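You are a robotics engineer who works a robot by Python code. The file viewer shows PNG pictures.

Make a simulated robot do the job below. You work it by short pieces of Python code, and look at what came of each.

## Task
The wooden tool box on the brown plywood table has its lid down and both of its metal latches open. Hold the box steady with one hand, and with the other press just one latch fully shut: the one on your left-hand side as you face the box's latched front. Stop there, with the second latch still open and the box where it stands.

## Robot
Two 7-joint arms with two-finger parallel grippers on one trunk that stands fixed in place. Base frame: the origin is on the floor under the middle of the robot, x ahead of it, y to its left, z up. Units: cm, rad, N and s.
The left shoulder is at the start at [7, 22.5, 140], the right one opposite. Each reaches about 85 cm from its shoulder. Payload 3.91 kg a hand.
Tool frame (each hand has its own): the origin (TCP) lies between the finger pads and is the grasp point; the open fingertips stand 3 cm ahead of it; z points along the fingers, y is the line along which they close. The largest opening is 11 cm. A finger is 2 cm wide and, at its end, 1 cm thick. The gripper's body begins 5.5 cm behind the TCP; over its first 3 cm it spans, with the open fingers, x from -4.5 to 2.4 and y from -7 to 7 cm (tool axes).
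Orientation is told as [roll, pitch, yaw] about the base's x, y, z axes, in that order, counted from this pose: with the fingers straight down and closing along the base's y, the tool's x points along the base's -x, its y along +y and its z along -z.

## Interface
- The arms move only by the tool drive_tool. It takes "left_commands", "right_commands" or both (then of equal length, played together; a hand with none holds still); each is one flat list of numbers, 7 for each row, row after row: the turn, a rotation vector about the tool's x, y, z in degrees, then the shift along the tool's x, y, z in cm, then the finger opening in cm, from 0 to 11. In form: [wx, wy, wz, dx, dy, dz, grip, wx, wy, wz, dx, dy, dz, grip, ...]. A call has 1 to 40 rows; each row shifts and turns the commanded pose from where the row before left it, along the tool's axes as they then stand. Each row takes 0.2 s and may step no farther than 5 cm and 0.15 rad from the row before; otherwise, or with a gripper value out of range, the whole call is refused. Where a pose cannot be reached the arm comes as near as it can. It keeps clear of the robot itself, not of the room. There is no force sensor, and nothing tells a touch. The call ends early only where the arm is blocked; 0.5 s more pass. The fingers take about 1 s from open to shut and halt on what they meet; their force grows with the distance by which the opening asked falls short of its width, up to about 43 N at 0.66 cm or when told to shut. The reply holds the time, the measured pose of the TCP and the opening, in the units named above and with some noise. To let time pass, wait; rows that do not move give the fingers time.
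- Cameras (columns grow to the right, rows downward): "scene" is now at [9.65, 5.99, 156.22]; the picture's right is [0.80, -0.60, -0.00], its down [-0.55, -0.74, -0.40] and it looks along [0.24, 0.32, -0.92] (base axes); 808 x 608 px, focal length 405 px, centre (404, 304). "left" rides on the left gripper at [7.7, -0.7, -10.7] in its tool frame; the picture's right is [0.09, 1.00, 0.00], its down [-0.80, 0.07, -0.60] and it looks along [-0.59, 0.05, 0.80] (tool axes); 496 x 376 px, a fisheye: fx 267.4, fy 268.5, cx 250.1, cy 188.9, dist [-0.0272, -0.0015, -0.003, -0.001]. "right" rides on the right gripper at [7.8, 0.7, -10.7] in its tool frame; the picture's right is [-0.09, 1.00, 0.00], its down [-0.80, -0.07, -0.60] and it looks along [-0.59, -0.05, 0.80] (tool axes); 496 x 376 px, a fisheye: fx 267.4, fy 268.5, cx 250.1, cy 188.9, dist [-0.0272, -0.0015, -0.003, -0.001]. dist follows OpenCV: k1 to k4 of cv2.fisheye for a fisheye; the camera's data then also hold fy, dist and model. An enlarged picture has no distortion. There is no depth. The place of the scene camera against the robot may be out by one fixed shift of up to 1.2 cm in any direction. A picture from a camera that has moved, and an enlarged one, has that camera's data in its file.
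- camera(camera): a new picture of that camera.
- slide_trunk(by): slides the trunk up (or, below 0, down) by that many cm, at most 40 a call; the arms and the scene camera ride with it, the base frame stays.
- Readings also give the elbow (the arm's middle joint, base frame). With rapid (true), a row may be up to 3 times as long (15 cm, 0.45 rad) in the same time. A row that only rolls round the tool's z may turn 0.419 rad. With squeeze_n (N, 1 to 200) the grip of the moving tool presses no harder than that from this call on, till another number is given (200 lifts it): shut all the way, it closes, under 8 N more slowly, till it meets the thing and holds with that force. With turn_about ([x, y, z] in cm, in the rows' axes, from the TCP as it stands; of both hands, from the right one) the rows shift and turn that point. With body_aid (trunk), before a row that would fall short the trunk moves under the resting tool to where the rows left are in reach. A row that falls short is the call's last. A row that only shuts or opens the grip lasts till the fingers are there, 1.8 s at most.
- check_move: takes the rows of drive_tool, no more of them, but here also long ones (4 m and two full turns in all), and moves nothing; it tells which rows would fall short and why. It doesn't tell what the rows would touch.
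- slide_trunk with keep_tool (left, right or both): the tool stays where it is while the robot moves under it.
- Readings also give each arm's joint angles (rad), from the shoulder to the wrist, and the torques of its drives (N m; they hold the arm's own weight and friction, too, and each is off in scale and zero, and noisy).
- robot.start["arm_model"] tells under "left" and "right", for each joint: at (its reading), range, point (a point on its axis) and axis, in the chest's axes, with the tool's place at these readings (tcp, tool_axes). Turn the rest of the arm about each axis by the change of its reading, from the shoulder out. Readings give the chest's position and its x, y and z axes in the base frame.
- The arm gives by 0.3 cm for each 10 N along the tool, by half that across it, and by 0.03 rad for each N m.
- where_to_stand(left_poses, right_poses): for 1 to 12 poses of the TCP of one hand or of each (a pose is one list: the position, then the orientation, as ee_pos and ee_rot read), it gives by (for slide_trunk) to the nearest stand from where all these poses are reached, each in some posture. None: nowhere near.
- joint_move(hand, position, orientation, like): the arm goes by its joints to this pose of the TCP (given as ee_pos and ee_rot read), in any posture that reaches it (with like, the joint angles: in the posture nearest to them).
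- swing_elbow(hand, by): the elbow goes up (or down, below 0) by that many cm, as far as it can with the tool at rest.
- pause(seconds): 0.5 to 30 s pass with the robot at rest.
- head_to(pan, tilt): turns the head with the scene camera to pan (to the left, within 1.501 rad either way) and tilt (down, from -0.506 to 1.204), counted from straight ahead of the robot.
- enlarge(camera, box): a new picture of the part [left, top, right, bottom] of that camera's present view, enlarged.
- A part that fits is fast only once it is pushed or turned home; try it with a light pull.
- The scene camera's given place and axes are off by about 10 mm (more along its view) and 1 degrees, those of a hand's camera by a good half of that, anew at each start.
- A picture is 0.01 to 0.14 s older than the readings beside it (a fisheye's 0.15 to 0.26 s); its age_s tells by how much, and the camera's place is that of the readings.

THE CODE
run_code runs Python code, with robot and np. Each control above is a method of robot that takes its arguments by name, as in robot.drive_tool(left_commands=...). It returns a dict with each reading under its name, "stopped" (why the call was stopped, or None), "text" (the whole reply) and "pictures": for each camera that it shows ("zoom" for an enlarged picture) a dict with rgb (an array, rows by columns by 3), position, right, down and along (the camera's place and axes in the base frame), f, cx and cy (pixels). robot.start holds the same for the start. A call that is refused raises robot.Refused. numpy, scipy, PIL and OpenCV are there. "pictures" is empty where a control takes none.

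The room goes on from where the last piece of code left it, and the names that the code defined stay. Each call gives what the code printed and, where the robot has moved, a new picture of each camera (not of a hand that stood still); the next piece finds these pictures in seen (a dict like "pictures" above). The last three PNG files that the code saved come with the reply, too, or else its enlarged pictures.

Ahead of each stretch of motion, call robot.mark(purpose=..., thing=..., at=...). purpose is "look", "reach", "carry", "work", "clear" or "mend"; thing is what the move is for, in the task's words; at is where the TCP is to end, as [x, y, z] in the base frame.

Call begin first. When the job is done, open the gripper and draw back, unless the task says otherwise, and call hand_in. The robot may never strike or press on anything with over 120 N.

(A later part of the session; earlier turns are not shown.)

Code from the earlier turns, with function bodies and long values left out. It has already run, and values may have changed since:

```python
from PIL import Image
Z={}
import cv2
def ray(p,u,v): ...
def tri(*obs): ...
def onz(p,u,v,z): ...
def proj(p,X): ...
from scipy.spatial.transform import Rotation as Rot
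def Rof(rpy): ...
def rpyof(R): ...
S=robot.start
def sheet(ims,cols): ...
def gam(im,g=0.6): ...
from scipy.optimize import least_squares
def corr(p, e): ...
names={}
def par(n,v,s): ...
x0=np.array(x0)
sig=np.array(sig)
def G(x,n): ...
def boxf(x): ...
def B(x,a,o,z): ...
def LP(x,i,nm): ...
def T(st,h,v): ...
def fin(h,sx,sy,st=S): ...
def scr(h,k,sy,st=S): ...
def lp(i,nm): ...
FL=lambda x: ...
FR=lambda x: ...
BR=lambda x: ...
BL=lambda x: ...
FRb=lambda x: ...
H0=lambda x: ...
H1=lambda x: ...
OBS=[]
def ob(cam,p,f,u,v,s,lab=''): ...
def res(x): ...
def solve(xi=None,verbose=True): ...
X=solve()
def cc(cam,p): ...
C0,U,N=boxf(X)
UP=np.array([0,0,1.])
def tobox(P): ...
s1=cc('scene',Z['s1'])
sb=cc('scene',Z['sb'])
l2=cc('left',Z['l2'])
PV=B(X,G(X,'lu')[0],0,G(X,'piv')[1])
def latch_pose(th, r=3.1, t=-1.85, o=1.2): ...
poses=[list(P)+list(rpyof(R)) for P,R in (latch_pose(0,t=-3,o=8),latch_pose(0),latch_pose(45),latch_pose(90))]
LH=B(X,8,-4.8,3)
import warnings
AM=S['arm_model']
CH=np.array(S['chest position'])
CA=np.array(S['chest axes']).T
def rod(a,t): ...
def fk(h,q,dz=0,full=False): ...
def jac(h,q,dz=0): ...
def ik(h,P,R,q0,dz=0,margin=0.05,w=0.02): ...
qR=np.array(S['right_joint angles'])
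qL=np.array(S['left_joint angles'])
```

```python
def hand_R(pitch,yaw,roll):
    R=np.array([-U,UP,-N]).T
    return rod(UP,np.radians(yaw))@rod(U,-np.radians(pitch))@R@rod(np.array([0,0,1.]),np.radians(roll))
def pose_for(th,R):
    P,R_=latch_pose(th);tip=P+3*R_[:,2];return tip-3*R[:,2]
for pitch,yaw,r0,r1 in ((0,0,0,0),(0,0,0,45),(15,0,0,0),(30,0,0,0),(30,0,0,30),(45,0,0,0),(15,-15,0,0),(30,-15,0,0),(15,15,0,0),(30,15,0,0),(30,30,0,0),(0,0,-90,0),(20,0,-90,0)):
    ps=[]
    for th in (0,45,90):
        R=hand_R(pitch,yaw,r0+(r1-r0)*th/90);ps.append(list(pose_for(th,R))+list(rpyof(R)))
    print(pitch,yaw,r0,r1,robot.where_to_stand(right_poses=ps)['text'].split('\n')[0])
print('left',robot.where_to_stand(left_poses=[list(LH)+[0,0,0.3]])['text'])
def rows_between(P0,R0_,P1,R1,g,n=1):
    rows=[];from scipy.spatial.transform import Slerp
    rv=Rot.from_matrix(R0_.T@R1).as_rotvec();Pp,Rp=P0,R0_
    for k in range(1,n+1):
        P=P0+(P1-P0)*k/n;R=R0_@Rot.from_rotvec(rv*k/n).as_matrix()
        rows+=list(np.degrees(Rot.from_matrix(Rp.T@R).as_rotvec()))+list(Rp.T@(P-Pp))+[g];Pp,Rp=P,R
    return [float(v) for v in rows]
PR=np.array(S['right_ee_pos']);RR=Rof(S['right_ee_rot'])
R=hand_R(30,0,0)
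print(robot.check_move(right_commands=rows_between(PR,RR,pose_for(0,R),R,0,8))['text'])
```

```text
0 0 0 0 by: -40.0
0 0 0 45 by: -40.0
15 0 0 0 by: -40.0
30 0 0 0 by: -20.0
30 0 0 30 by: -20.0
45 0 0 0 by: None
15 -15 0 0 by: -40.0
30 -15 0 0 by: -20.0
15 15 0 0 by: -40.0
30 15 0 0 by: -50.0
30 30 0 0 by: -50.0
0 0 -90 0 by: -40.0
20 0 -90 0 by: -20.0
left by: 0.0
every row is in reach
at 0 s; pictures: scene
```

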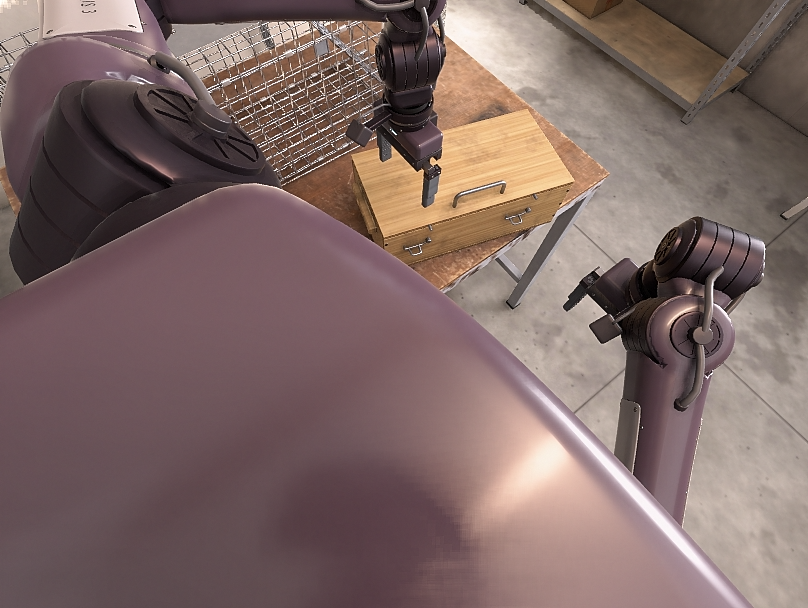

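```python
def chain(P,R,wps):
    rows=[]
    for P1,R1,g,n in wps:
        rows+=rows_between(P,R,P1,R1,g,n);P,R=P1,R1
    return rows
for pitch,yaw,r0,r1 in ((0,0,0,0),(10,0,0,0),(20,0,0,0),(25,0,0,0),(30,0,0,0),(30,0,0,45),(30,0,0,90),(35,0,0,0),(45,0,0,0),(30,-10,0,0),(30,10,0,0)):
    R=hand_R(pitch,yaw,r0);P0=pose_for(-15,R)
    wps=[(P0-8*R[:,2],R,0,8),(P0,R,0,3)]+[(pose_for(th,hand_R(pitch,yaw,r0+(r1-r0)*th/90)),hand_R(pitch,yaw,r0+(r1-r0)*th/90),0,1) for th in (0,15,30,45,60,75,90)]
    print(pitch,yaw,r0,r1,robot.check_move(right_commands=chain(PR,RR,wps))['text'])
```

```text
0 0 0 0 right hand would fall short: row 9, 10, 11, 12, 13, 14, 15, 16, 17, 18 (row 9: joint 2 at its end (1 is at the shoulder); short by 2.2 cm and 0.0 rad; the last pose is in reach with the trunk moved by -15.0 cm; with body_aid the robot looks for a place from which the rows are in reach)
10 0 0 0 right hand would fall short: row 10, 11, 12, 13, 14 (row 10: joint 2 at its end (1 is at the shoulder); short by 0.4 cm and 0.0 rad; the last pose is in reach with the trunk moved by -25.0 cm; with body_aid the robot looks for a place from which the rows are in reach)
20 0 0 0 right hand would fall short: row 11, 12 (row 11: joint 2 at its end (1 is at the shoulder); short by 0.8 cm and 0.0 rad; the last pose is in reach with the trunk moved by -15.0 cm; with body_aid the robot looks for a place from which the rows are in reach)
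25 0 0 0 right hand would fall short: row 11 (row 11: joint 2 at its end (1 is at the shoulder); short by 0.5 cm and 0.0 rad; the last pose is in reach with the trunk moved by -15.0 cm; with body_aid the robot looks for a place from which the rows are in reach)
30 0 0 0 every row is in reach
30 0 0 45 every row is in reach
30 0 0 90 every row is in reach
35 0 0 0 right hand would fall short: row 11 (row 11: joint 2 at its end (1 is at the shoulder); short by 0.3 cm and 0.0 rad; the last pose is in reach with the trunk moved by -20.0 cm; with body_aid the robot looks for a place from which the rows are in reach)
45 0 0 0 right hand would fall short: row 11 (row 11: joint 2 at its end (1 is at the shoulder); short by 1.2 cm and 0.0 rad; no clear posture reaches the last pose from here; with body_aid the robot looks for a place from which the rows are in reach)
30 -10 0 0 right hand would fall short: row 11 (row 11: joint 2 at its end (1 is at the shoulder); short by 0.3 cm and 0.0 rad; the last pose is in reach with the trunk moved by -10.0 cm; with body_aid the robot looks for a place from which the rows are in reach)
30 10 0 0 right hand would fall short: row 11 (row 11: joint 2 at its end (1 is at the shoulder); short by 0.8 cm and 0.0 rad; the last pose is in reach with the trunk moved by -10.0 cm; with body_aid the robot looks for a place from which the rows are in reach)
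at 0 s; pictures: scene
```

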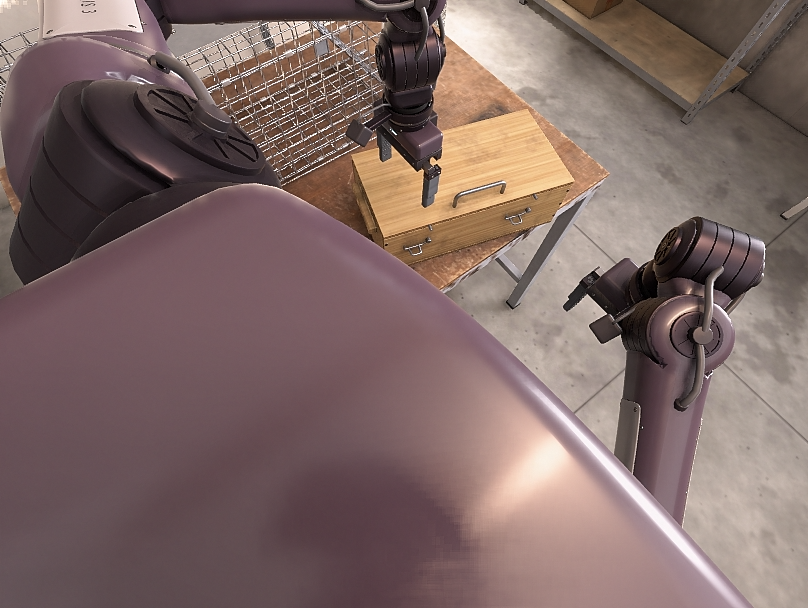

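```python
robot.mark(purpose='reach',thing='left latch of the tool box',at=[44.2,3.9,85.4])
r=robot.slide_trunk(by=-20,keep_tool='left')
print(r['text'])
```

```text
clock: 1.6
left_ee_pos: [38.78, 43.13, 105.25]
left_ee_rot: [0.0, 0.003, -0.001]
left_width: 10.99
left_joint angles: [0.99, 1.468, -1.121, 1.855, -1.463, -0.091, 1.941]
left_joint torques: [8.85, 6.62, 7.64, 0.7, 0.05, -0.06, 0.03]
left_elbow: [11.82, 52.26, 135.18]
left hand out of reach, approached as far as the arm can: row 1
right_ee_pos: [44.21, 3.85, 102.33]
right_ee_rot: [-0.001, 0.003, 0.0]
right_width: 11.01
right_joint angles: [0.3, -0.138, -0.67, 1.655, 0.204, -1.979, 0.49]
right_joint torques: [10.52, -6.53, 0.41, 8.18, 0.11, 0.12, 0.04]
right_elbow: [17.34, -17.09, 109.0]
trunk travel left (down, up): [-86.5, 7.5]
chest position: [0.4, 0.41, 137.13]
chest axes: [[1.0, 0.0, -0.0032], [0.0, 1.0, -0.0024], [0.0032, 0.0024, 1.0]]
head pan, tilt: [0.934, 1.157]
at 2 s; pictures: scene, right
```

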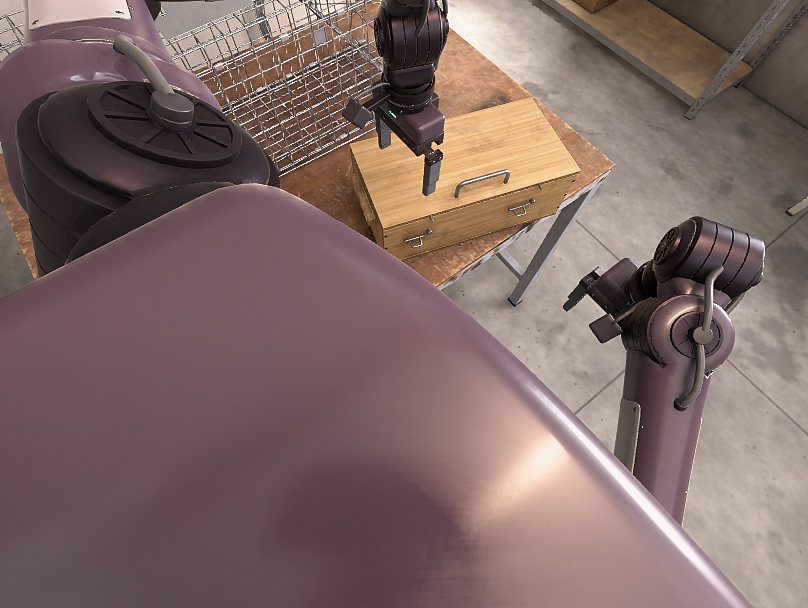

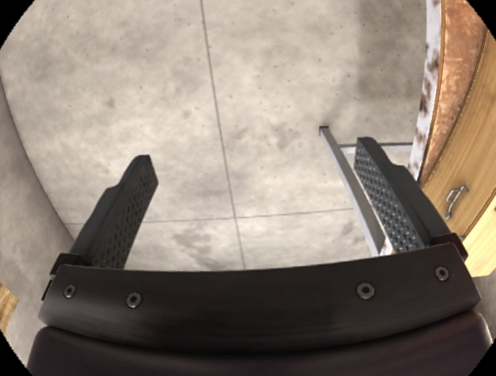

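```python
cur=r
qL=np.array(cur['left_joint angles']);qR=np.array(cur['right_joint angles'])
PL=np.array(cur['left_ee_pos']);RL=Rof(cur['left_ee_rot']);PR=np.array(cur['right_ee_pos']);RR=Rof(cur['right_ee_rot'])
def left_R(tilt,yaw): return Rof([0,-np.radians(tilt),np.radians(yaw)])
print(left_R(20,0)[:,2])
for dz in (-3,-8,-12,-16,-20):
  for tilt,yaw in ((0,0),(0,20),(15,0),(15,20),(25,0),(25,20)):
    R=left_R(tilt,yaw);tip=B(X,10,-7,0)
    q,e=ik('left',tip-3*R[:,2],R,qL,dz,margin=0.1)
    print(dz,tilt,yaw,round(e,2),q,fk('left',q,dz,True)[2][3])
for pitch in (15,20,25,30):
    R=hand_R(pitch,0,0);P0=pose_for(-15,R)
    wps=[(P0-8*R[:,2],R,0,8),(P0,R,0,3)]+[(pose_for(th,R),R,0,1) for th in (0,15,30,45,60,75,90)]
    print(pitch,robot.check_move(right_commands=chain(PR,RR,wps))['text'])
```

```text
[ 0.34  0.   -0.94]
-3 0 0 0.0 [ 0.94  1.24 -1.21  1.5  -1.31 -0.17  1.76] [ 16.63  50.25 130.74]
-3 0 20 0.0 [ 0.92  1.24 -1.18  1.5  -1.32 -0.18  2.11] [ 16.57  50.22 130.55]
-3 15 0 0.0 [ 0.81  1.47 -1.25  1.76 -0.89 -0.21  1.77] [ 10.99  52.09 134.01]
-3 15 20 0.0 [ 0.81  1.43 -1.23  1.78 -0.96 -0.33  2.16] [ 11.82  51.89 133.26]
-3 25 0 0.0 [ 0.76  1.58 -1.36  1.88 -0.55 -0.25  1.72] [  8.4   52.45 136.1 ]
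-3 25 20 0.0 [ 0.76  1.53 -1.32  1.91 -0.67 -0.46  2.12] [  9.62  52.32 134.91]
-8 0 0 0.0 [ 1.26  1.31 -1.48  1.59 -1.37 -0.08  1.84] [ 16.37  50.87 129.14]
-8 0 20 0.0 [ 1.26  1.31 -1.48  1.59 -1.37 -0.08  2.19] [ 16.37  50.87 129.14]
-8 15 0 0.0 [ 0.89  1.53 -1.2   1.84 -1.02 -0.18  1.82] [  9.78  52.34 130.63]
-8 15 20 0.0 [ 0.89  1.49 -1.18  1.86 -1.1  -0.29  2.22] [ 10.78  52.19 129.87]
-8 25 0 0.0 [ 0.86  1.67 -1.32  1.97 -0.69 -0.22  1.78] [  6.59  52.48 132.94]
-8 25 20 0.0 [ 0.86  1.6  -1.28  2.   -0.82 -0.43  2.19] [  8.14  52.48 131.73]
-12 0 0 0.0 [ 1.76  1.32 -1.96  1.65 -1.37  0.03  1.9 ] [ 16.31  51.01 128.95]
-12 0 20 0.0 [ 1.76  1.32 -1.96  1.65 -1.37  0.03  2.25] [ 16.31  51.01 128.95]
-12 15 0 0.0 [ 0.96  1.57 -1.15  1.89 -1.14 -0.14  1.86] [  9.02  52.43 127.52]
-12 15 20 0.0 [ 0.96  1.52 -1.13  1.91 -1.22 -0.25  2.26] [ 10.17  52.31 126.76]
-12 25 0 0.0 [ 0.94  1.72 -1.28  2.02 -0.82 -0.18  1.82] [  5.28  52.38 129.9 ]
-12 25 20 0.0 [ 0.93  1.65 -1.23  2.06 -0.95 -0.38  2.25] [  7.11  52.49 128.71]
-16 0 0 0.0 [ 2.19  1.28 -2.35  1.69 -1.37  0.14  1.94] [ 16.07  50.72 128.59]
-16 0 20 0.0 [ 2.19  1.28 -2.35  1.69 -1.37  0.14  2.29] [ 16.07  50.72 128.59]
-16 15 0 0.0 [ 1.03  1.59 -1.09  1.92 -1.26 -0.1   1.89] [  8.58  52.46 124.06]
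-16 15 20 0.0 [ 1.03  1.54 -1.07  1.94 -1.34 -0.21  2.29] [  9.87  52.36 123.33]
-16 25 0 0.0 [ 1.02  1.76 -1.22  2.06 -0.95 -0.14  1.86] [  4.27  52.26 126.43]
-16 25 20 0.0 [ 1.01  1.67 -1.16  2.1  -1.09 -0.33  2.29] [  6.36  52.46 125.29]
-20 0 0 1.58 [ 2.34  1.22 -2.47  1.69 -1.37  0.22  1.95] [ 16.41  50.16 126.78]
-20 0 20 1.58 [ 2.34  1.22 -2.47  1.69 -1.37  0.22  2.3 ] [ 16.41  50.17 126.78]
-20 15 0 0.0 [ 0.49  1.61 -0.43  1.93 -1.37 -0.04  1.92] [  8.53  52.44 120.96]
-20 15 20 0.0 [-0.12  1.85  0.01  1.99 -1.17  0.01  2.4 ] [ 10.    51.25 127.94]
-20 25 0 0.0 [ 1.09  1.77 -1.14  2.08 -1.08 -0.08  1.9 ] [  3.68  52.19 122.6 ]
-20 25 20 0.0 [ 1.08  1.68 -1.08  2.12 -1.23 -0.26  2.33] [  6.03  52.44 121.53]
15 every row is in reach
20 every row is in reach
25 every row is in reach
30 every row is in reach
at 2 s; pictures: scene
```

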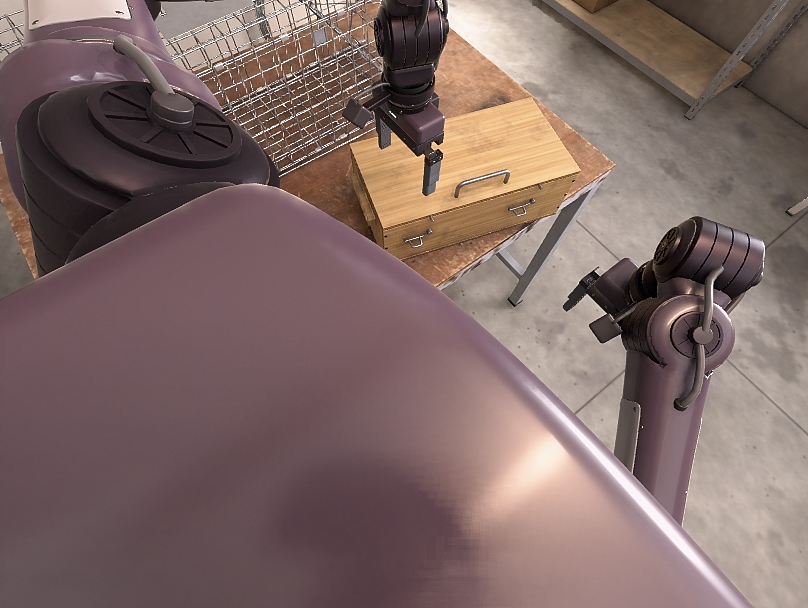

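```python
for pitch in (20,25):
  for off in (1,2,3):
    R=hand_R(pitch,0,0);d=off*np.array([0.1,0.7,-0.7]);P0=pose_for(-15,R)+d
    wps=[(P0-8*R[:,2],R,0,8),(P0,R,0,3)]+[(pose_for(th,R)+d,R,0,1) for th in (0,15,30,45,60,75,90)]
    print(pitch,off,robot.check_move(right_commands=chain(PR,RR,wps))['text'])
R=hand_R(25,0,0);P0=pose_for(-15,R)
wR=[(P0-8*R[:,2],R,0,8),(P0,R,0,3)]+[(pose_for(th,R),R,0,1) for th in (0,15,30,45,60,75,90)]
for tilt,yaw in ((0,20),(10,20)):
    RLh=left_R(tilt,yaw);PLh=B(X,10,-6.5,0)-3*RLh[:,2]
    wL=[(PLh+[0,0,1.5],RLh,0,8),(PLh,RLh,0,3),(PLh,RLh,0,7)]
    print(tilt,tobox(PLh+RLh@[7.7,-.7,-10.7]),robot.check_move(left_commands=chain(PL,RL,wL),right_commands=chain(PR,RR,wR))['text'])
q=qR.copy()
for th in (-15,0,45,90):
    q,e=ik('right',pose_for(th,R),R,q,-3);print(th,e,q,fk('right',q,-3,True)[2][3])
```

```text
20 1 every row is in reach
20 2 right hand would fall short: row 11, 12 (row 11: joint 2 at its end (1 is at the shoulder); short by 0.9 cm and 0.0 rad; the last pose is in reach with the trunk moved by -15.0 cm; with body_aid the robot looks for a place from which the rows are in reach)
20 3 right hand would fall short: row 11, 12, 13, 14 (row 11: joint 2 at its end (1 is at the shoulder); short by 2.1 cm and 0.0 rad; the last pose is in reach with the trunk moved by -20.0 cm; with body_aid the robot looks for a place from which the rows are in reach)
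25 1 every row is in reach
25 2 right hand would fall short: row 11 (row 11: joint 2 at its end (1 is at the shoulder); short by 0.6 cm and 0.0 rad; the last pose is in reach with the trunk moved by -15.0 cm; with body_aid the robot looks for a place from which the rows are in reach)
25 3 right hand would fall short: row 11 (row 11: joint 2 at its end (1 is at the shoulder); short by 1.5 cm and 0.0 rad; the last pose is in reach with the trunk moved by -15.0 cm; with body_aid the robot looks for a place from which the rows are in reach)
0 [ 4.27 -1.31 13.7 ] every row is in reach
10 [ 2.47  0.05 12.15] every row is in reach
-15 0.0003789608512638159 [ 0.38 -0.35 -1.19  0.69 -0.16 -0.    1.75] [ 17.96 -10.51 111.64]
0 3.848049032590379e-06 [ 0.36 -0.33 -1.19  0.76 -0.15 -0.04  1.75] [ 17.59 -11.03 111.24]
45 8.003195250530328e-06 [ 0.34 -0.28 -1.19  0.91 -0.16 -0.14  1.76] [ 17.27 -12.43 110.53]
90 3.682155192911854e-06 [ 0.37 -0.25 -1.16  0.99 -0.2  -0.2   1.79] [ 18.09 -13.25 110.56]
at 2 s; pictures: scene
```

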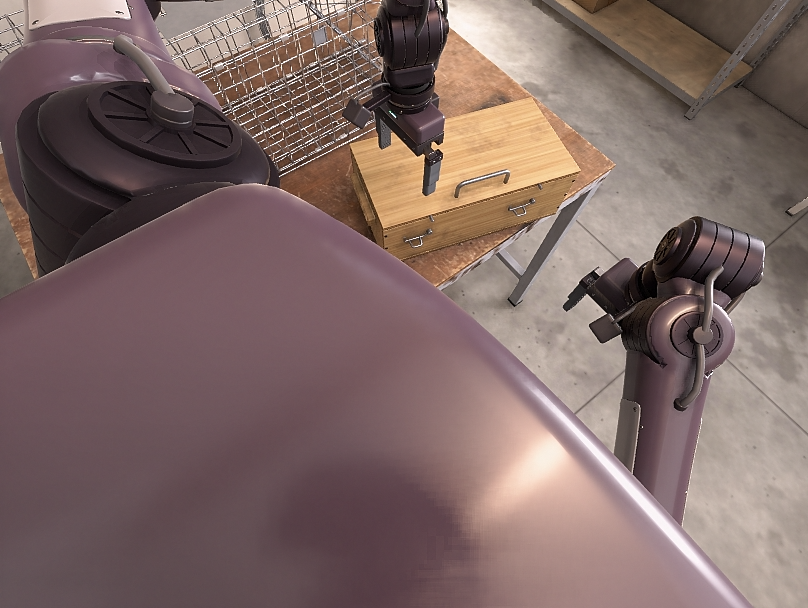

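```python
def st(r,h): return np.array(r[h+'_ee_pos'],float),Rof(r[h+'_ee_rot'])
def rows_from(P,R,poses):
    rows=[]
    for P1,R1,g in poses:
        rows+=list(np.degrees(Rot.from_matrix(R.T@R1).as_rotvec()))+list(R.T@(P1-P))+[g];P,R=P1,R1
    return [float(v) for v in rows]
def ease(n,k=0.6):
    t=np.arange(1,n+1)/n;return (1-k)*t+k*(0.5-0.5*np.cos(np.pi*t))
def interp(P,R,P1,R1,g0,g1,n,k=0.6):
    rv=Rot.from_matrix(R.T@R1).as_rotvec()
    return [(P+(P1-P)*s,R@Rot.from_rotvec(rv*s).as_matrix(),float(g1)) for s in ease(n,k)]
PITCH=25;RH=hand_R(PITCH,0,0)
def push_tcp(th,gap=0.,x=None,rr=3.05):
    x=X if x is None else x
    c,u,n=boxf(x);a=np.radians(th);er=-u*np.cos(a)+UP*np.sin(a);et=UP*np.cos(a)+u*np.sin(a)
    off=(G(x,'c1')[2]+G(x,'c2')[2])/2;ol=(G(x,'c1')[1]+G(x,'c2')[1])/2
    h=0.6*abs(np.sin(a))+0.7*np.cos(a)+0.4
    Sx=B(x,G(x,'lu')[0],ol,G(x,'piv')[1])+er*(rr+0.3*np.cos(a)-0.1*np.sin(a))+et*(off-0.2-h-gap)
    tip=Sx+RH[:,2]*(ol-1.37)/np.cos(np.radians(PITCH))
    return tip-3*RH[:,2]
RLh=left_R(8,20);PLh=B(X,10,-6.5,0.14)-3*RLh[:,2]
PRpre=push_tcp(0,gap=0.8)-5.5*RH[:,2]
robot.mark(purpose='reach',thing='tool box lid, to hold the box steady',at=[float(v) for v in PLh])
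r=robot.slide_trunk(by=-5);print(r['text'])
PL,RL=st(r,'left');PR,RR=st(r,'right')
posesL=interp(PL,RL,PLh+[0,0,1.3],RLh,11,3,10)+[(PLh+[0,0,z],RLh,3.) for z in (0.85,0.5,0.2,0.0,-0.2,-0.35)]
posesR=interp(PR,RR,PRpre,RH,11,0,16)
rl=rows_from(PL,RL,posesL);rr=rows_from(PR,RR,posesR)
ck=robot.check_move(left_commands=rl,right_commands=rr)['text'];print(ck)
if ck.startswith('every row'):
    r=robot.drive_tool(left_commands=rl,right_commands=rr);print(r['text'])
    cmdL=posesL[-1];cmdR=posesR[-1]
    print('L err',st(r,'left')[0]-cmdL[0],'R err',st(r,'right')[0]-cmdR[0])
cur=r
```

```text
clock: 2.8
left_ee_pos: [38.69, 43.07, 100.31]
left_ee_rot: [0.0, 0.003, -0.001]
left_width: 10.99
left_joint angles: [1.033, 1.47, -1.164, 1.855, -1.461, -0.087, 1.943]
left_joint torques: [8.8, 5.6, 7.15, 0.3, 0.03, -0.05, 0.02]
left_elbow: [11.71, 51.87, 130.04]
right_ee_pos: [44.18, 3.85, 97.47]
right_ee_rot: [-0.001, 0.003, 0.0]
right_width: 11.01
right_joint angles: [0.304, -0.136, -0.674, 1.653, 0.213, -1.981, 0.485]
right_joint torques: [10.61, -7.77, 0.82, 7.38, 0.08, 0.08, -0.05]
right_elbow: [17.49, -17.28, 104.22]
trunk travel left (down, up): [-81.5, 12.5]
chest position: [0.28, 0.34, 132.07]
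chest axes: [[1.0, 0.0, -0.003], [0.0, 1.0, -0.0022], [0.003, 0.0022, 1.0]]
head pan, tilt: [0.934, 1.157]
every row is in reach
clock: 3.4
left_ee_pos: [38.72, 43.03, 100.28]
left_ee_rot: [-0.002, 0.004, -0.001]
left_width: 9.48
left_joint angles: [1.033, 1.466, -1.164, 1.854, -1.463, -0.086, 1.941]
left_joint torques: [9.2, 5.47, 7.52, 0.24, -0.11, 0.08, 0.01]
left_elbow: [11.72, 52.29, 129.83]
right_ee_pos: [44.2, 3.81, 97.48]
right_ee_rot: [-0.004, 0.003, 0.0]
right_width: 8.02
right_joint angles: [0.305, -0.136, -0.674, 1.653, 0.213, -1.984, 0.485]
right_joint torques: [10.4, -7.03, 1.08, 7.66, 0.04, 0.11, -0.02]
right_elbow: [17.38, -17.07, 104.34]
left joints allow a turn about the tool's z of: [4.887, -1.047]
right joints allow a turn about the tool's z of: [2.793, -4.014]
trunk travel left (down, up): [-81.5, 12.5]
chest position: [0.3, 0.34, 132.07]
chest axes: [[1.0, 0.0, -0.0031], [0.0, 1.0, -0.0023], [0.0031, 0.0023, 1.0]]
head pan, tilt: [0.934, 1.157]
stopped in row 1 (right hand): the arm was blocked (arm near the robot's body); the commanded pose is now the measured one
L err [-4.27 -0.72  3.8 ] R err [  9.59 -26.48   8.2 ]
at 4 s; pictures: scene, right, left
```

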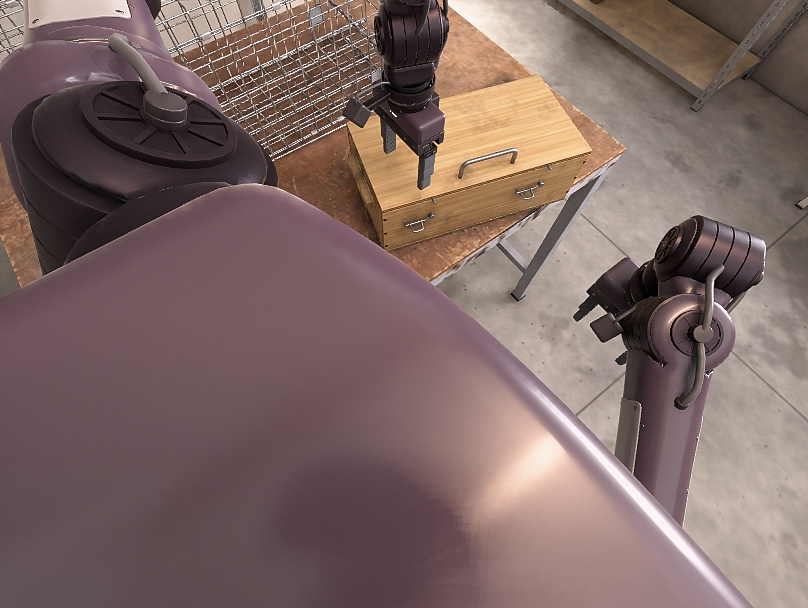

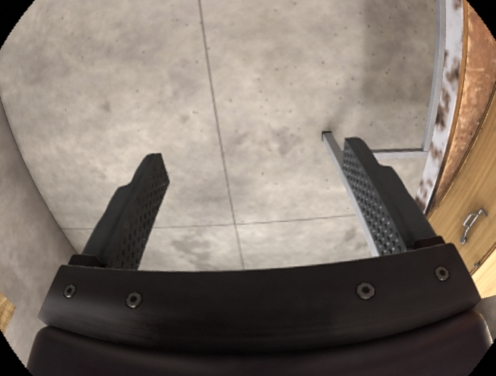

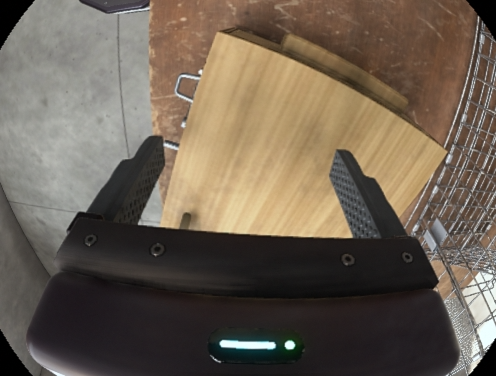

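```python
PL,RL=st(cur,'left');PR,RR=st(cur,'right');qR=np.array(cur['right_joint angles']);qL=np.array(cur['left_joint angles'])
for d in ([0,1,0],[0,4,0],[-1,0,0],[-4,0,0],[2,0,0],[0,0,-2],[0,0,2],[-10,0,0],[0,15,0]):
    print(d,robot.check_move(right_commands=rows_between(PR,RR,PR+d,RR,8,1))['text'])
posesR=interp(PR,RR,PRpre,RH,11,0,16)
print(robot.check_move(right_commands=rows_from(PR,RR,posesR))['text'])
q=qR.copy()
for P,R,g in posesR:
    q,e=ik('right',P,R,q,-8,margin=0.01);print(round(e,2),q,fk('right',q,-8,True)[2][3])
print('self motion')
for P in (PRpre,push_tcp(0,0.8),push_tcp(90)):
  for j3 in (-0.8,-1.0,-1.2,-1.4,-1.6,-1.8,-2.0,-2.2):
    rg=np.array(AM['right']['range'])
    def f(q):
        p,r_=fk('right',q,-8);return np.r_[p-P,30*Rot.from_matrix(r_@RH.T).as_rotvec(),10*(q[2]-j3)]
    s=least_squares(f,np.array([.4,-.3,j3,.9,0,0,1.7]));print(j3,round(s.cost,3),s.x,fk('right',s.x,-8,True)[2][3])
  print()
zz=robot.enlarge(camera='scene',box=[520,190,800,420])
```

```text
[0, 1, 0] every row is in reach
[0, 4, 0] every row is in reach
[-1, 0, 0] every row is in reach
[-4, 0, 0] every row is in reach
[2, 0, 0] every row is in reach
[0, 0, -2] every row is in reach
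[0, 0, 2] right hand would fall short: row 1 (row 1: joint 6 at its end (1 is at the shoulder); short by 0.6 cm and 0.0 rad; another posture of the arm reaches the last pose; with body_aid the robot looks for a place from which the rows are in reach)
[-10, 0, 0] right hand would fall short: row 1 (row 1: joint 6 at its end (1 is at the shoulder); short by 4.3 cm and 0.0 rad; another posture of the arm reaches the last pose; with body_aid the robot looks for a place from which the rows are in reach)
[0, 15, 0] right hand would fall short: row 1 (row 1: joint 2 at its end (1 is at the shoulder); short by 2.0 cm and 0.017 rad; no clear posture reaches the last pose from here; it does with the tool turned by [0.192, 0.192, 0.0] rad about the base axes; with body_aid the robot looks for a place from which the rows are in reach)
every row is in reach
0.0 [ 0.29 -0.16 -0.67  1.64  0.22 -1.95  0.49] [ 17.03 -16.58 104.2 ]
0.0 [ 0.26 -0.18 -0.66  1.65  0.23 -1.91  0.48] [ 16.13 -16.01 104.02]
0.0 [ 0.22 -0.21 -0.66  1.65  0.25 -1.86  0.48] [ 14.94 -15.26 103.85]
0.0 [ 0.17 -0.24 -0.65  1.66  0.26 -1.79  0.47] [ 13.45 -14.31 103.73]
0.0 [ 0.11 -0.28 -0.63  1.66  0.27 -1.71  0.46] [ 11.64 -13.15 103.74]
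0.0 [ 0.03 -0.33 -0.61  1.66  0.26 -1.61  0.44] [  9.54 -11.73 103.98]
0.0 [-0.05 -0.39 -0.58  1.66  0.21 -1.5   0.44] [  7.22 -10.11 104.55]
0.0 [-0.09 -0.39 -0.49  1.64 -0.32 -1.38  0.89] [  6.35 -10.25 104.5 ]
0.0 [-0.12 -0.39 -0.49  1.61 -0.39 -1.25  0.96] [  5.49 -10.25 104.53]
0.0 [-0.15 -0.39 -0.51  1.57 -0.41 -1.12  0.98] [  4.71 -10.23 104.6 ]
0.0 [-0.17 -0.39 -0.52  1.53 -0.42 -0.98  1.  ] [  4.15 -10.21 104.66]
0.0 [-0.18 -0.39 -0.53  1.47 -0.43 -0.85  1.01] [  3.84 -10.19 104.7 ]
0.0 [-0.18 -0.39 -0.54  1.42 -0.43 -0.74  1.03] [  3.78 -10.17 104.72]
0.0 [-0.18 -0.39 -0.56  1.36 -0.43 -0.63  1.04] [  3.91 -10.15 104.71]
0.0 [-0.17 -0.39 -0.57  1.31 -0.43 -0.55  1.05] [  4.14 -10.13 104.7 ]
0.0 [-0.16 -0.39 -0.58  1.27 -0.43 -0.48  1.06] [  4.4  -10.11 104.68]
self motion
-0.8 0.0 [-0.01 -0.24 -0.8   1.28 -0.36 -0.39  1.35] [  8.18 -14.13 103.08]
-1.0 0.0 [ 0.14 -0.13 -1.    1.29 -0.28 -0.33  1.59] [ 12.14 -16.99 102.82]
-1.2 0.0 [ 0.29 -0.06 -1.2   1.3  -0.19 -0.29  1.82] [ 16.23 -18.98 103.52]
-1.4 0.0 [ 0.44 -0.02 -1.4   1.3  -0.09 -0.27  2.03] [ 20.23 -20.11 105.01]
-1.6 0.0 [ 0.6  -0.01 -1.6   1.3   0.   -0.26  2.25] [ 23.96 -20.4  107.17]
-1.8 0.0 [ 0.76 -0.03 -1.8   1.3   0.1  -0.27  2.46] [ 27.3  -19.86 109.88]
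-2.0 0.0 [ 0.91 -0.08 -2.    1.3   0.2  -0.29  2.68] [ 30.09 -18.47 113.07]
-2.2 0.0 [ 1.06 -0.16 -2.2   1.29  0.29 -0.34  2.91] [ 32.13 -16.22 116.62]

-0.8 0.0 [ 0.12 -0.39 -0.8   0.95 -0.3  -0.27  1.31] [ 11.79  -9.84 105.1 ]
-1.0 0.0 [ 0.23 -0.31 -1.    0.96 -0.24 -0.21  1.55] [ 14.56 -11.71 104.91]
-1.2 0.0 [ 0.35 -0.26 -1.2   0.97 -0.16 -0.17  1.78] [ 17.49 -13.08 105.38]
-1.4 0.0 [ 0.47 -0.23 -1.4   0.97 -0.08 -0.15  2.02] [ 20.41 -13.89 106.43]
-1.6 0.0 [ 0.6  -0.22 -1.6   0.97  0.   -0.14  2.25] [ 23.17 -14.1  108.01]
-1.8 0.0 [ 0.72 -0.23 -1.8   0.97  0.09 -0.15  2.48] [ 25.62 -13.71 110.01]
-2.0 0.0 [ 0.84 -0.27 -2.    0.97  0.17 -0.18  2.71] [ 27.62 -12.73 112.34]
-2.2 0.0 [ 0.95 -0.33 -2.2   0.96  0.25 -0.22  2.95] [ 29.04 -11.2  114.88]

-0.8 0.0 [ 0.11 -0.37 -0.8   1.15 -0.33 -0.43  1.37] [ 11.53 -10.51 104.75]
-1.0 0.0 [ 0.26 -0.27 -1.    1.16 -0.28 -0.37  1.64] [ 15.39 -13.08 104.64]
-1.2 0.0 [ 0.41 -0.2  -1.2   1.16 -0.22 -0.32  1.89] [ 19.29 -14.9  105.55]
-1.4 0.0 [ 0.56 -0.16 -1.4   1.17 -0.14 -0.28  2.13] [ 22.99 -15.94 107.32]
-1.6 0.0 [ 0.72 -0.15 -1.6   1.17 -0.06 -0.26  2.37] [ 26.34 -16.19 109.77]
-1.8 0.0 [ 0.87 -0.17 -1.8   1.17  0.03 -0.26  2.61] [ 29.16 -15.65 112.78]
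-2.0 0.0 [ 1.03 -0.22 -2.    1.17  0.11 -0.27  2.85] [ 31.31 -14.32 116.21]
-2.2 0.0 [ 1.17 -0.3  -2.2   1.17  0.2  -0.31  3.1 ] [ 32.57 -12.22 119.89]
at 4 s; pictures: scene, right, left, 075_zoom.png
```

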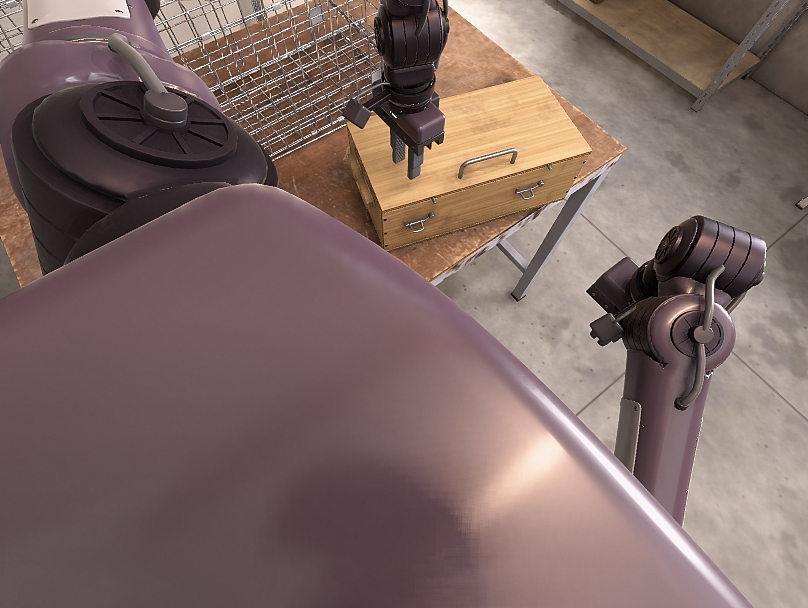

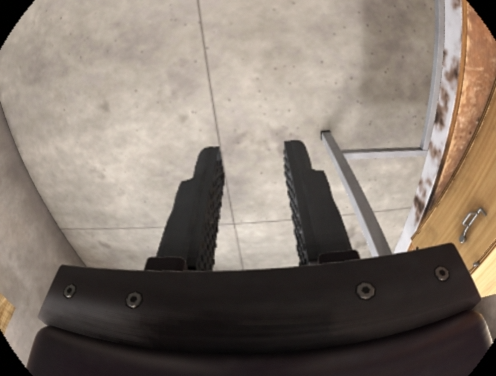

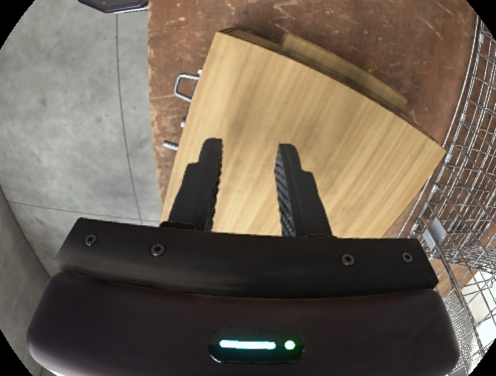

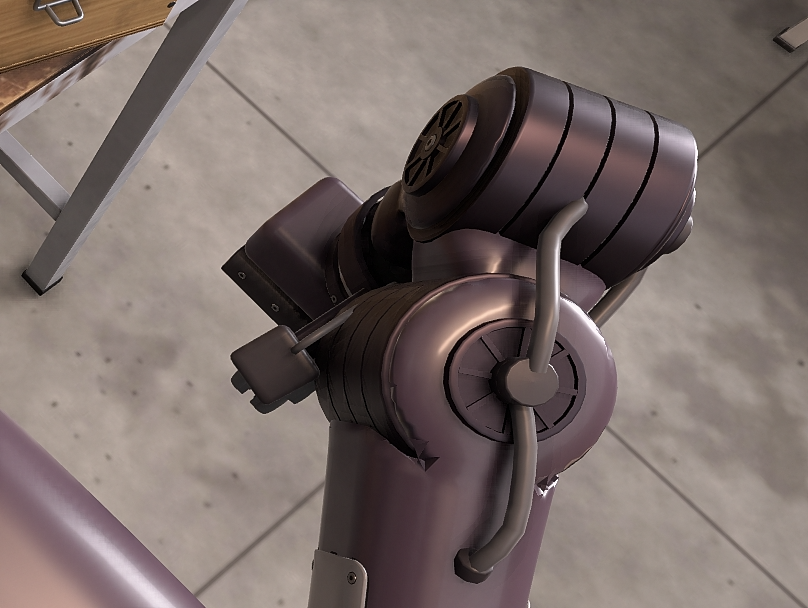

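```python
def ik_j3(P,R,j3,dz=-8):
    def f(q):
        p,r_=fk('right',q,dz);return np.r_[p-P,30*Rot.from_matrix(r_@R.T).as_rotvec(),10*(q[2]-j3)]
    return least_squares(f,np.array([.4,-.3,j3,.9,0,0,1.7])).x
qT=ik_j3(PRpre,RH,-1.55)
print(qT,PRpre,tobox(PRpre+3*RH[:,2]))
for s in np.linspace(0,1,11):
    q=qR+(qT-qR)*s;P,R,pts,_=fk('right',q,-8,True)
    print(round(s,1),'tip',P+3*R[:,2],'box',tobox(P+3*R[:,2]),'cam',P+R@[7.8,.7,-10.7],'elbow',pts[3])
```

```text
[ 0.56 -0.01 -1.55  1.3  -0.02 -0.26  2.19] [34.61 30.29 89.28] [ 5.59  6.35 -5.7 ]
0.0 tip [43.94  3.52 94.54] box [22.33 31.95  0.82] cam [ 36.13   4.24 108.23] elbow [ 17.39 -17.27 104.19]
0.1 tip [46.24  6.62 93.9 ] box [23.63 28.31  0.19] cam [ 36.39   7.55 106.2 ] elbow [ 18.01 -17.52 104.39]
0.2 tip [47.99 10.04 93.53] box [24.31 24.53 -0.19] cam [ 36.51  10.77 104.33] elbow [ 18.62 -17.79 104.59]
0.3 tip [49.06 13.68 93.31] box [24.27 20.74 -0.41] cam [ 36.36  13.89 102.67] elbow [ 19.21 -18.07 104.8 ]
0.4 tip [49.36 17.43 93.12] box [23.46 17.07 -0.59] cam [ 35.82  16.82 101.21] elbow [ 19.79 -18.36 105.02]
0.5 tip [48.83 21.12 92.86] box [21.87 13.68 -0.86] cam [34.82 19.45 99.92] elbow [ 20.36 -18.66 105.25]
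0.6 tip [47.48 24.6  92.42] box [19.56 10.75 -1.3 ] cam [33.33 21.64 98.75] elbow [ 20.92 -18.98 105.49]
0.7 tip [45.34 27.68 91.74] box [16.62  8.44 -1.98] cam [31.4  23.24 97.65] elbow [ 21.47 -19.31 105.74]
0.8 tip [42.53 30.18 90.77] box [13.19  6.87 -2.95] cam [29.15 24.14 96.57] elbow [ 22.01 -19.66 106.01]
0.9 tip [39.16 31.96 89.52] box [ 9.45  6.15 -4.2 ] cam [26.75 24.26 95.5 ] elbow [ 22.54 -20.03 106.28]
1.0 tip [35.4  32.89 88.01] box [ 5.59  6.35 -5.7 ] cam [24.4  23.58 94.44] elbow [ 23.06 -20.41 106.57]
at 4 s; pictures: none, as the robot has not moved
```

```python
robot.mark(purpose='reach',thing='left latch of the tool box',at=[float(v) for v in PRpre])
try:
    r=robot.joint_move(hand='right',position=[float(v) for v in PRpre],orientation=[float(v) for v in rpyof(RH)],like=[float(v) for v in qT])
    print(r['text']);cur=r
except robot.Refused as e: print('refused',e)
```

```text
clock: 6.9
left_ee_pos: [38.71, 43.08, 100.26]
left_ee_rot: [0.001, 0.001, 0.0]
left_width: 3.05
left_joint angles: [1.031, 1.468, -1.164, 1.857, -1.459, -0.093, 1.944]
left_joint torques: [9.17, 5.84, 7.44, 0.5, -0.1, 0.02, 0.08]
left_elbow: [11.69, 52.05, 130.11]
right_ee_pos: [34.7, 30.4, 89.22]
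right_ee_rot: [1.134, 0.004, -0.297]
right_width: 0.0
right_joint angles: [0.518, 0.0, -1.501, 1.309, -0.038, -0.257, 2.136]
right_joint torques: [9.45, -7.81, 4.94, 7.7, 1.21, 0.78, 0.05]
right_elbow: [21.9, -20.46, 106.07]
trunk travel left (down, up): [-81.5, 12.5]
chest position: [0.26, 0.39, 132.12]
chest axes: [[1.0, 0.0, -0.0028], [0.0, 1.0, -0.0027], [0.0028, 0.0027, 1.0]]
head pan, tilt: [0.934, 1.157]
at 7 s; pictures: scene, right
```

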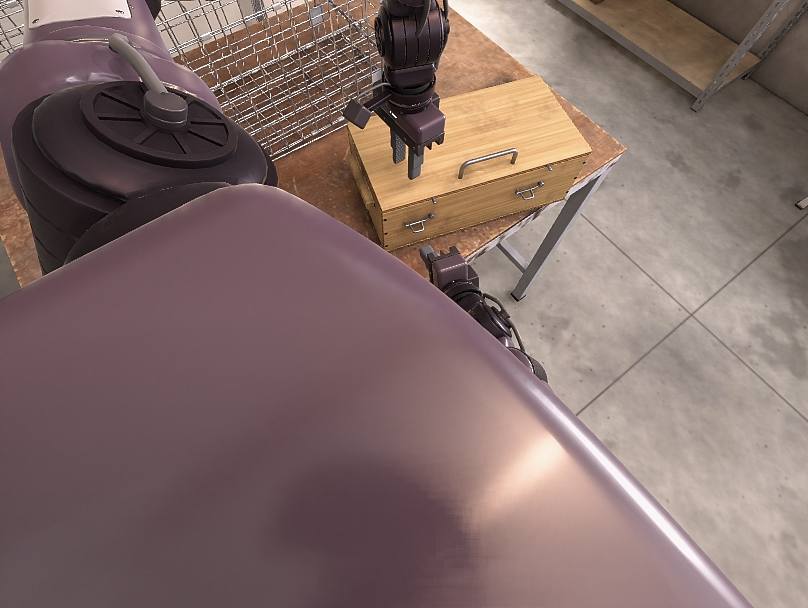

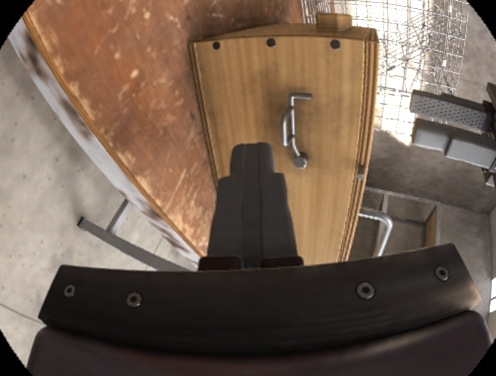

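```python
def overlay(cam,p,st_=None,x=None,th=0):
    x=X if x is None else x
    im=np.ascontiguousarray(p['rgb']).copy();q=corr(p,G(x,cam))
    pts=[LP(x,0,n) for n in ('pin','piv','tip','elb','c1','c2','a1','a2')]+[FL(x),B(x,0,0,-G(x,'dim')[2])]
    for P in pts:
        u,v=proj(q,P);cv2.drawMarker(im,(int(round(u)),int(round(v))),(255,0,0),cv2.MARKER_CROSS,7,1)
    return im
st2=cur
Z['r2']=robot.enlarge(camera='right',box=[260,80,375,195])['pictures']['zoom']
Z['r3']=robot.enlarge(camera='right',box=[180,15,400,235])['pictures']['zoom']
Z['l3']=robot.enlarge(camera='left',box=[140,20,280,160])['pictures']['zoom']
Z['s4']=robot.enlarge(camera='scene',box=[375,185,485,285])['pictures']['zoom']
Image.fromarray(sheet([Z['r2']['rgb'],overlay('right',Z['r2']),Z['r3']['rgb'],overlay('left',Z['l3'])],2)).save('a.png')
Image.fromarray(overlay('scene',Z['s4'])).save('b.png')
for n in ('pin','piv','tip','elb','c1','c2','a1','a2'): print(n,proj(cc('right',Z['r2']),LP(X,0,n)),proj(cc('left',Z['l3']),LP(X,0,n)),proj(cc('scene',Z['s4']),LP(X,0,n)))
```

```text
pin [385.9  424.51] [148.89 441.5 ] [433.52 112.62]
piv [146.67 374.16] [199.44 383.31] [415.4  198.51]
tip [200.44 113.26] [244.9  230.57] [251.23 223.23]
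elb [117.96 118.55] [252.39 226.84] [255.49 249.61]
c1 [ 84.88 215.26] [184.31 238.03] [308.79 287.91]
c2 [ 91.   303.43] [173.9  293.92] [361.22 269.76]
a1 [123.21 163.17] [240.7  251.17] [280.36 243.65]
a2 [124.22 276.36] [222.74 321.71] [349.68 222.77]
at 7 s; pictures: a.png, b.png
```

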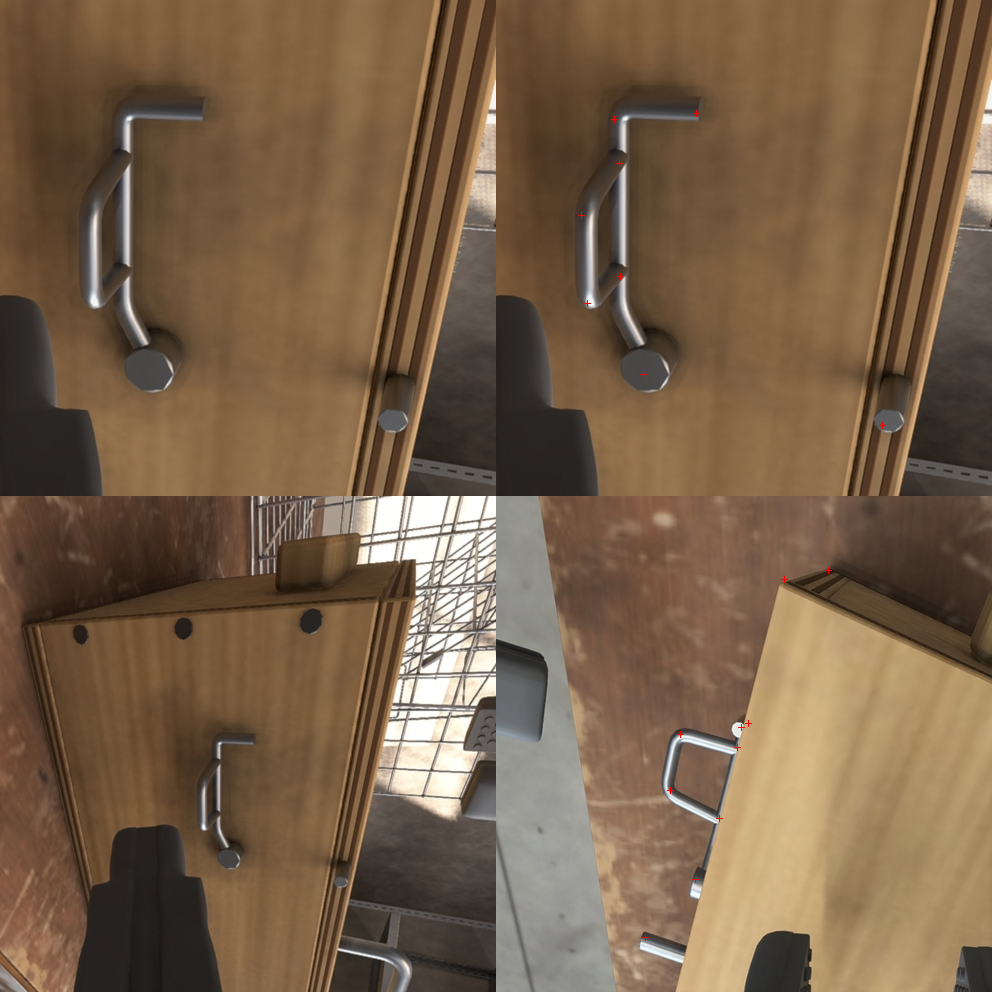

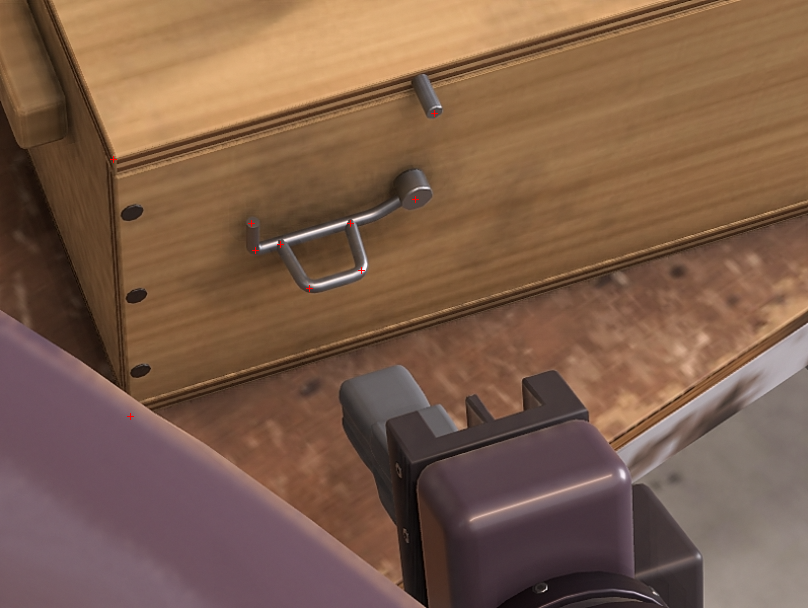

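```python
for nm,u,v in (('pin',393,420),('piv',149,369),('tip',203,108),('elb',125,110),('c1',92,208),('c2',92,300),('a1',125,155),('a2',124,271)): ob('right',Z['r2'],lp(0,nm),u,v,3 if nm in('pin','piv','tip') else 5,'L'+nm)
ob('right',Z['r3'],FL,415,64,2,'FL');ob('right',Z['r3'],lambda x:B(x,0,0,-G(x,'dim')[2]),25,130,2,'FLb')
for nm,u,v in (('pin',146,444),('tip',243,233),('c1',184,239),('c2',172,293)): ob('left',Z['l3'],lp(0,nm),u,v,3,'L'+nm)
ob('left',Z['l3'],FL,288,89,3,'FL')
for nm,u,v in (('pin',435,111),('piv',417,196),('tip',253,222)): ob('scene',Z['s4'],lp(0,nm),u,v,4,'L'+nm)
ob('scene',Z['s4'],FL,117,160,4,'FL')
X=solve(X);C0,U,N=boxf(X)
PLh=B(X,10,-6.5,0.14)-3*RLh[:,2]
PRin=push_tcp(0,gap=0.5)
print(PLh,PRin,tobox(PRin+3*RH[:,2]))
PL,RL=st(cur,'left');PR,RR=st(cur,'right')
posesL=interp(PL,RL,PLh+[0,0,1.2],RLh,3,3,7)+[(PLh+[0,0,z],RLh,3.) for z in (0.7,0.3,0.0,-0.2,-0.35)]
posesR=interp(PR,RR,PRin,RH,0,0,12)
rl=rows_from(PL,RL,posesL);rr=rows_from(PR,RR,posesR)
ck=robot.check_move(left_commands=rl,right_commands=rr)['text'];print(ck)
if ck.startswith('every row') and np.linalg.norm(PRin-PR)<7:
    robot.mark(purpose='reach',thing='tool box lid (left hand holds it steady) and left latch (right hand)',at=[float(v) for v in PLh])
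    r=robot.drive_tool(left_commands=rl,right_commands=rr);print(r['text'])
    cmdL=posesL[-1];cmdR=posesR[-1]
    print('L err',st(r,'left')[0]-cmdL[0],'R err',st(r,'right')[0]-cmdR[0])
    prev=cur;cur=r
```

```text
scene [ 0.42 -0.42 -1.06  0.    0.01 -0.  ] [0.25 0.2  0.14 0.   0.   0.  ]
left [ 0.13  0.36  0.08  0.01 -0.01  0.  ] [0.04 0.07 0.1  0.   0.   0.  ]
right [-0.03 -0.4   1.58 -0.01 -0.01  0.  ] [0.03 0.06 0.09 0.   0.   0.  ]
box [31.87 40.63 93.86 -0.3 ] [0.07 0.05 0.06 0.  ]
dim [39.89 20.89 13.78] [0.16 0.11 0.11]
lu [ 8.97 30.99] [0.06 0.11]
piv [ 0.79 -4.96] [0.07 0.08]
pin [ 0.03  1.19 -0.41] [0.06 0.05 0.06]
ang [0.01] [0.01]
tip [-5.06  0.53  0.76] [0.06 0.06 0.08]
elb [-4.94  0.55 -0.6 ] [0.07 0.1  0.12]
c1 [-3.9   2.29 -0.64] [0.06 0.06 0.09]
c2 [-2.23  2.25 -0.61] [0.06 0.06 0.09]
a1 [-4.19  0.64 -0.55] [0.07 0.07 0.1 ]
a2 [-1.99  0.62 -0.56] [0.07 0.07 0.11]
hand [15.03 25.1   2.26] [0.18 0.14 0.13]
scr [ 2.32  2.5   4.55 -6.41] [0.07 0.03 0.05 0.08]
fin [0.96 5.55 2.95] [0.02 0.04 0.07]
right FL [-0.7 37.8] 2
left FL [-0.1 -6.5] 3
[42.94 43.78 96.97] [36.04 35.08 87.32] [ 5.62  1.37 -7.81]
every row is in reach
clock: 10.9
left_ee_pos: [43.04, 43.83, 97.01]
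left_ee_rot: [0.0, -0.134, 0.349]
left_width: 3.05
left_joint angles: [0.965, 1.408, -1.176, 1.77, -1.279, -0.216, 2.231]
left_joint torques: [6.46, 4.83, 4.38, 0.74, 0.57, 0.21, 0.05]
left_elbow: [12.89, 51.58, 128.83]
right_ee_pos: [35.99, 35.03, 87.42]
right_ee_rot: [1.134, 0.002, -0.294]
right_width: 0.0
right_joint angles: [0.707, -0.209, -1.766, 1.011, 0.075, -0.164, 2.44]
right_joint torques: [11.0, -9.13, 5.52, 5.95, 1.48, 0.52, 0.0]
right_elbow: [25.81, -14.25, 109.76]
left joints allow a turn about the tool's z of: [5.236, -0.698]
right joints allow a turn about the tool's z of: [0.0, -0.698]
trunk travel left (down, up): [-81.5, 12.5]
chest position: [0.28, 0.16, 131.99]
chest axes: [[1.0, 0.0, -0.0018], [-0.0001, 1.0, -0.002], [0.0018, 0.002, 1.0]]
head pan, tilt: [0.934, 1.157]
L err [0.1  0.05 0.39] R err [-0.05 -0.05  0.1 ]
at 11 s; pictures: scene, right, left
```

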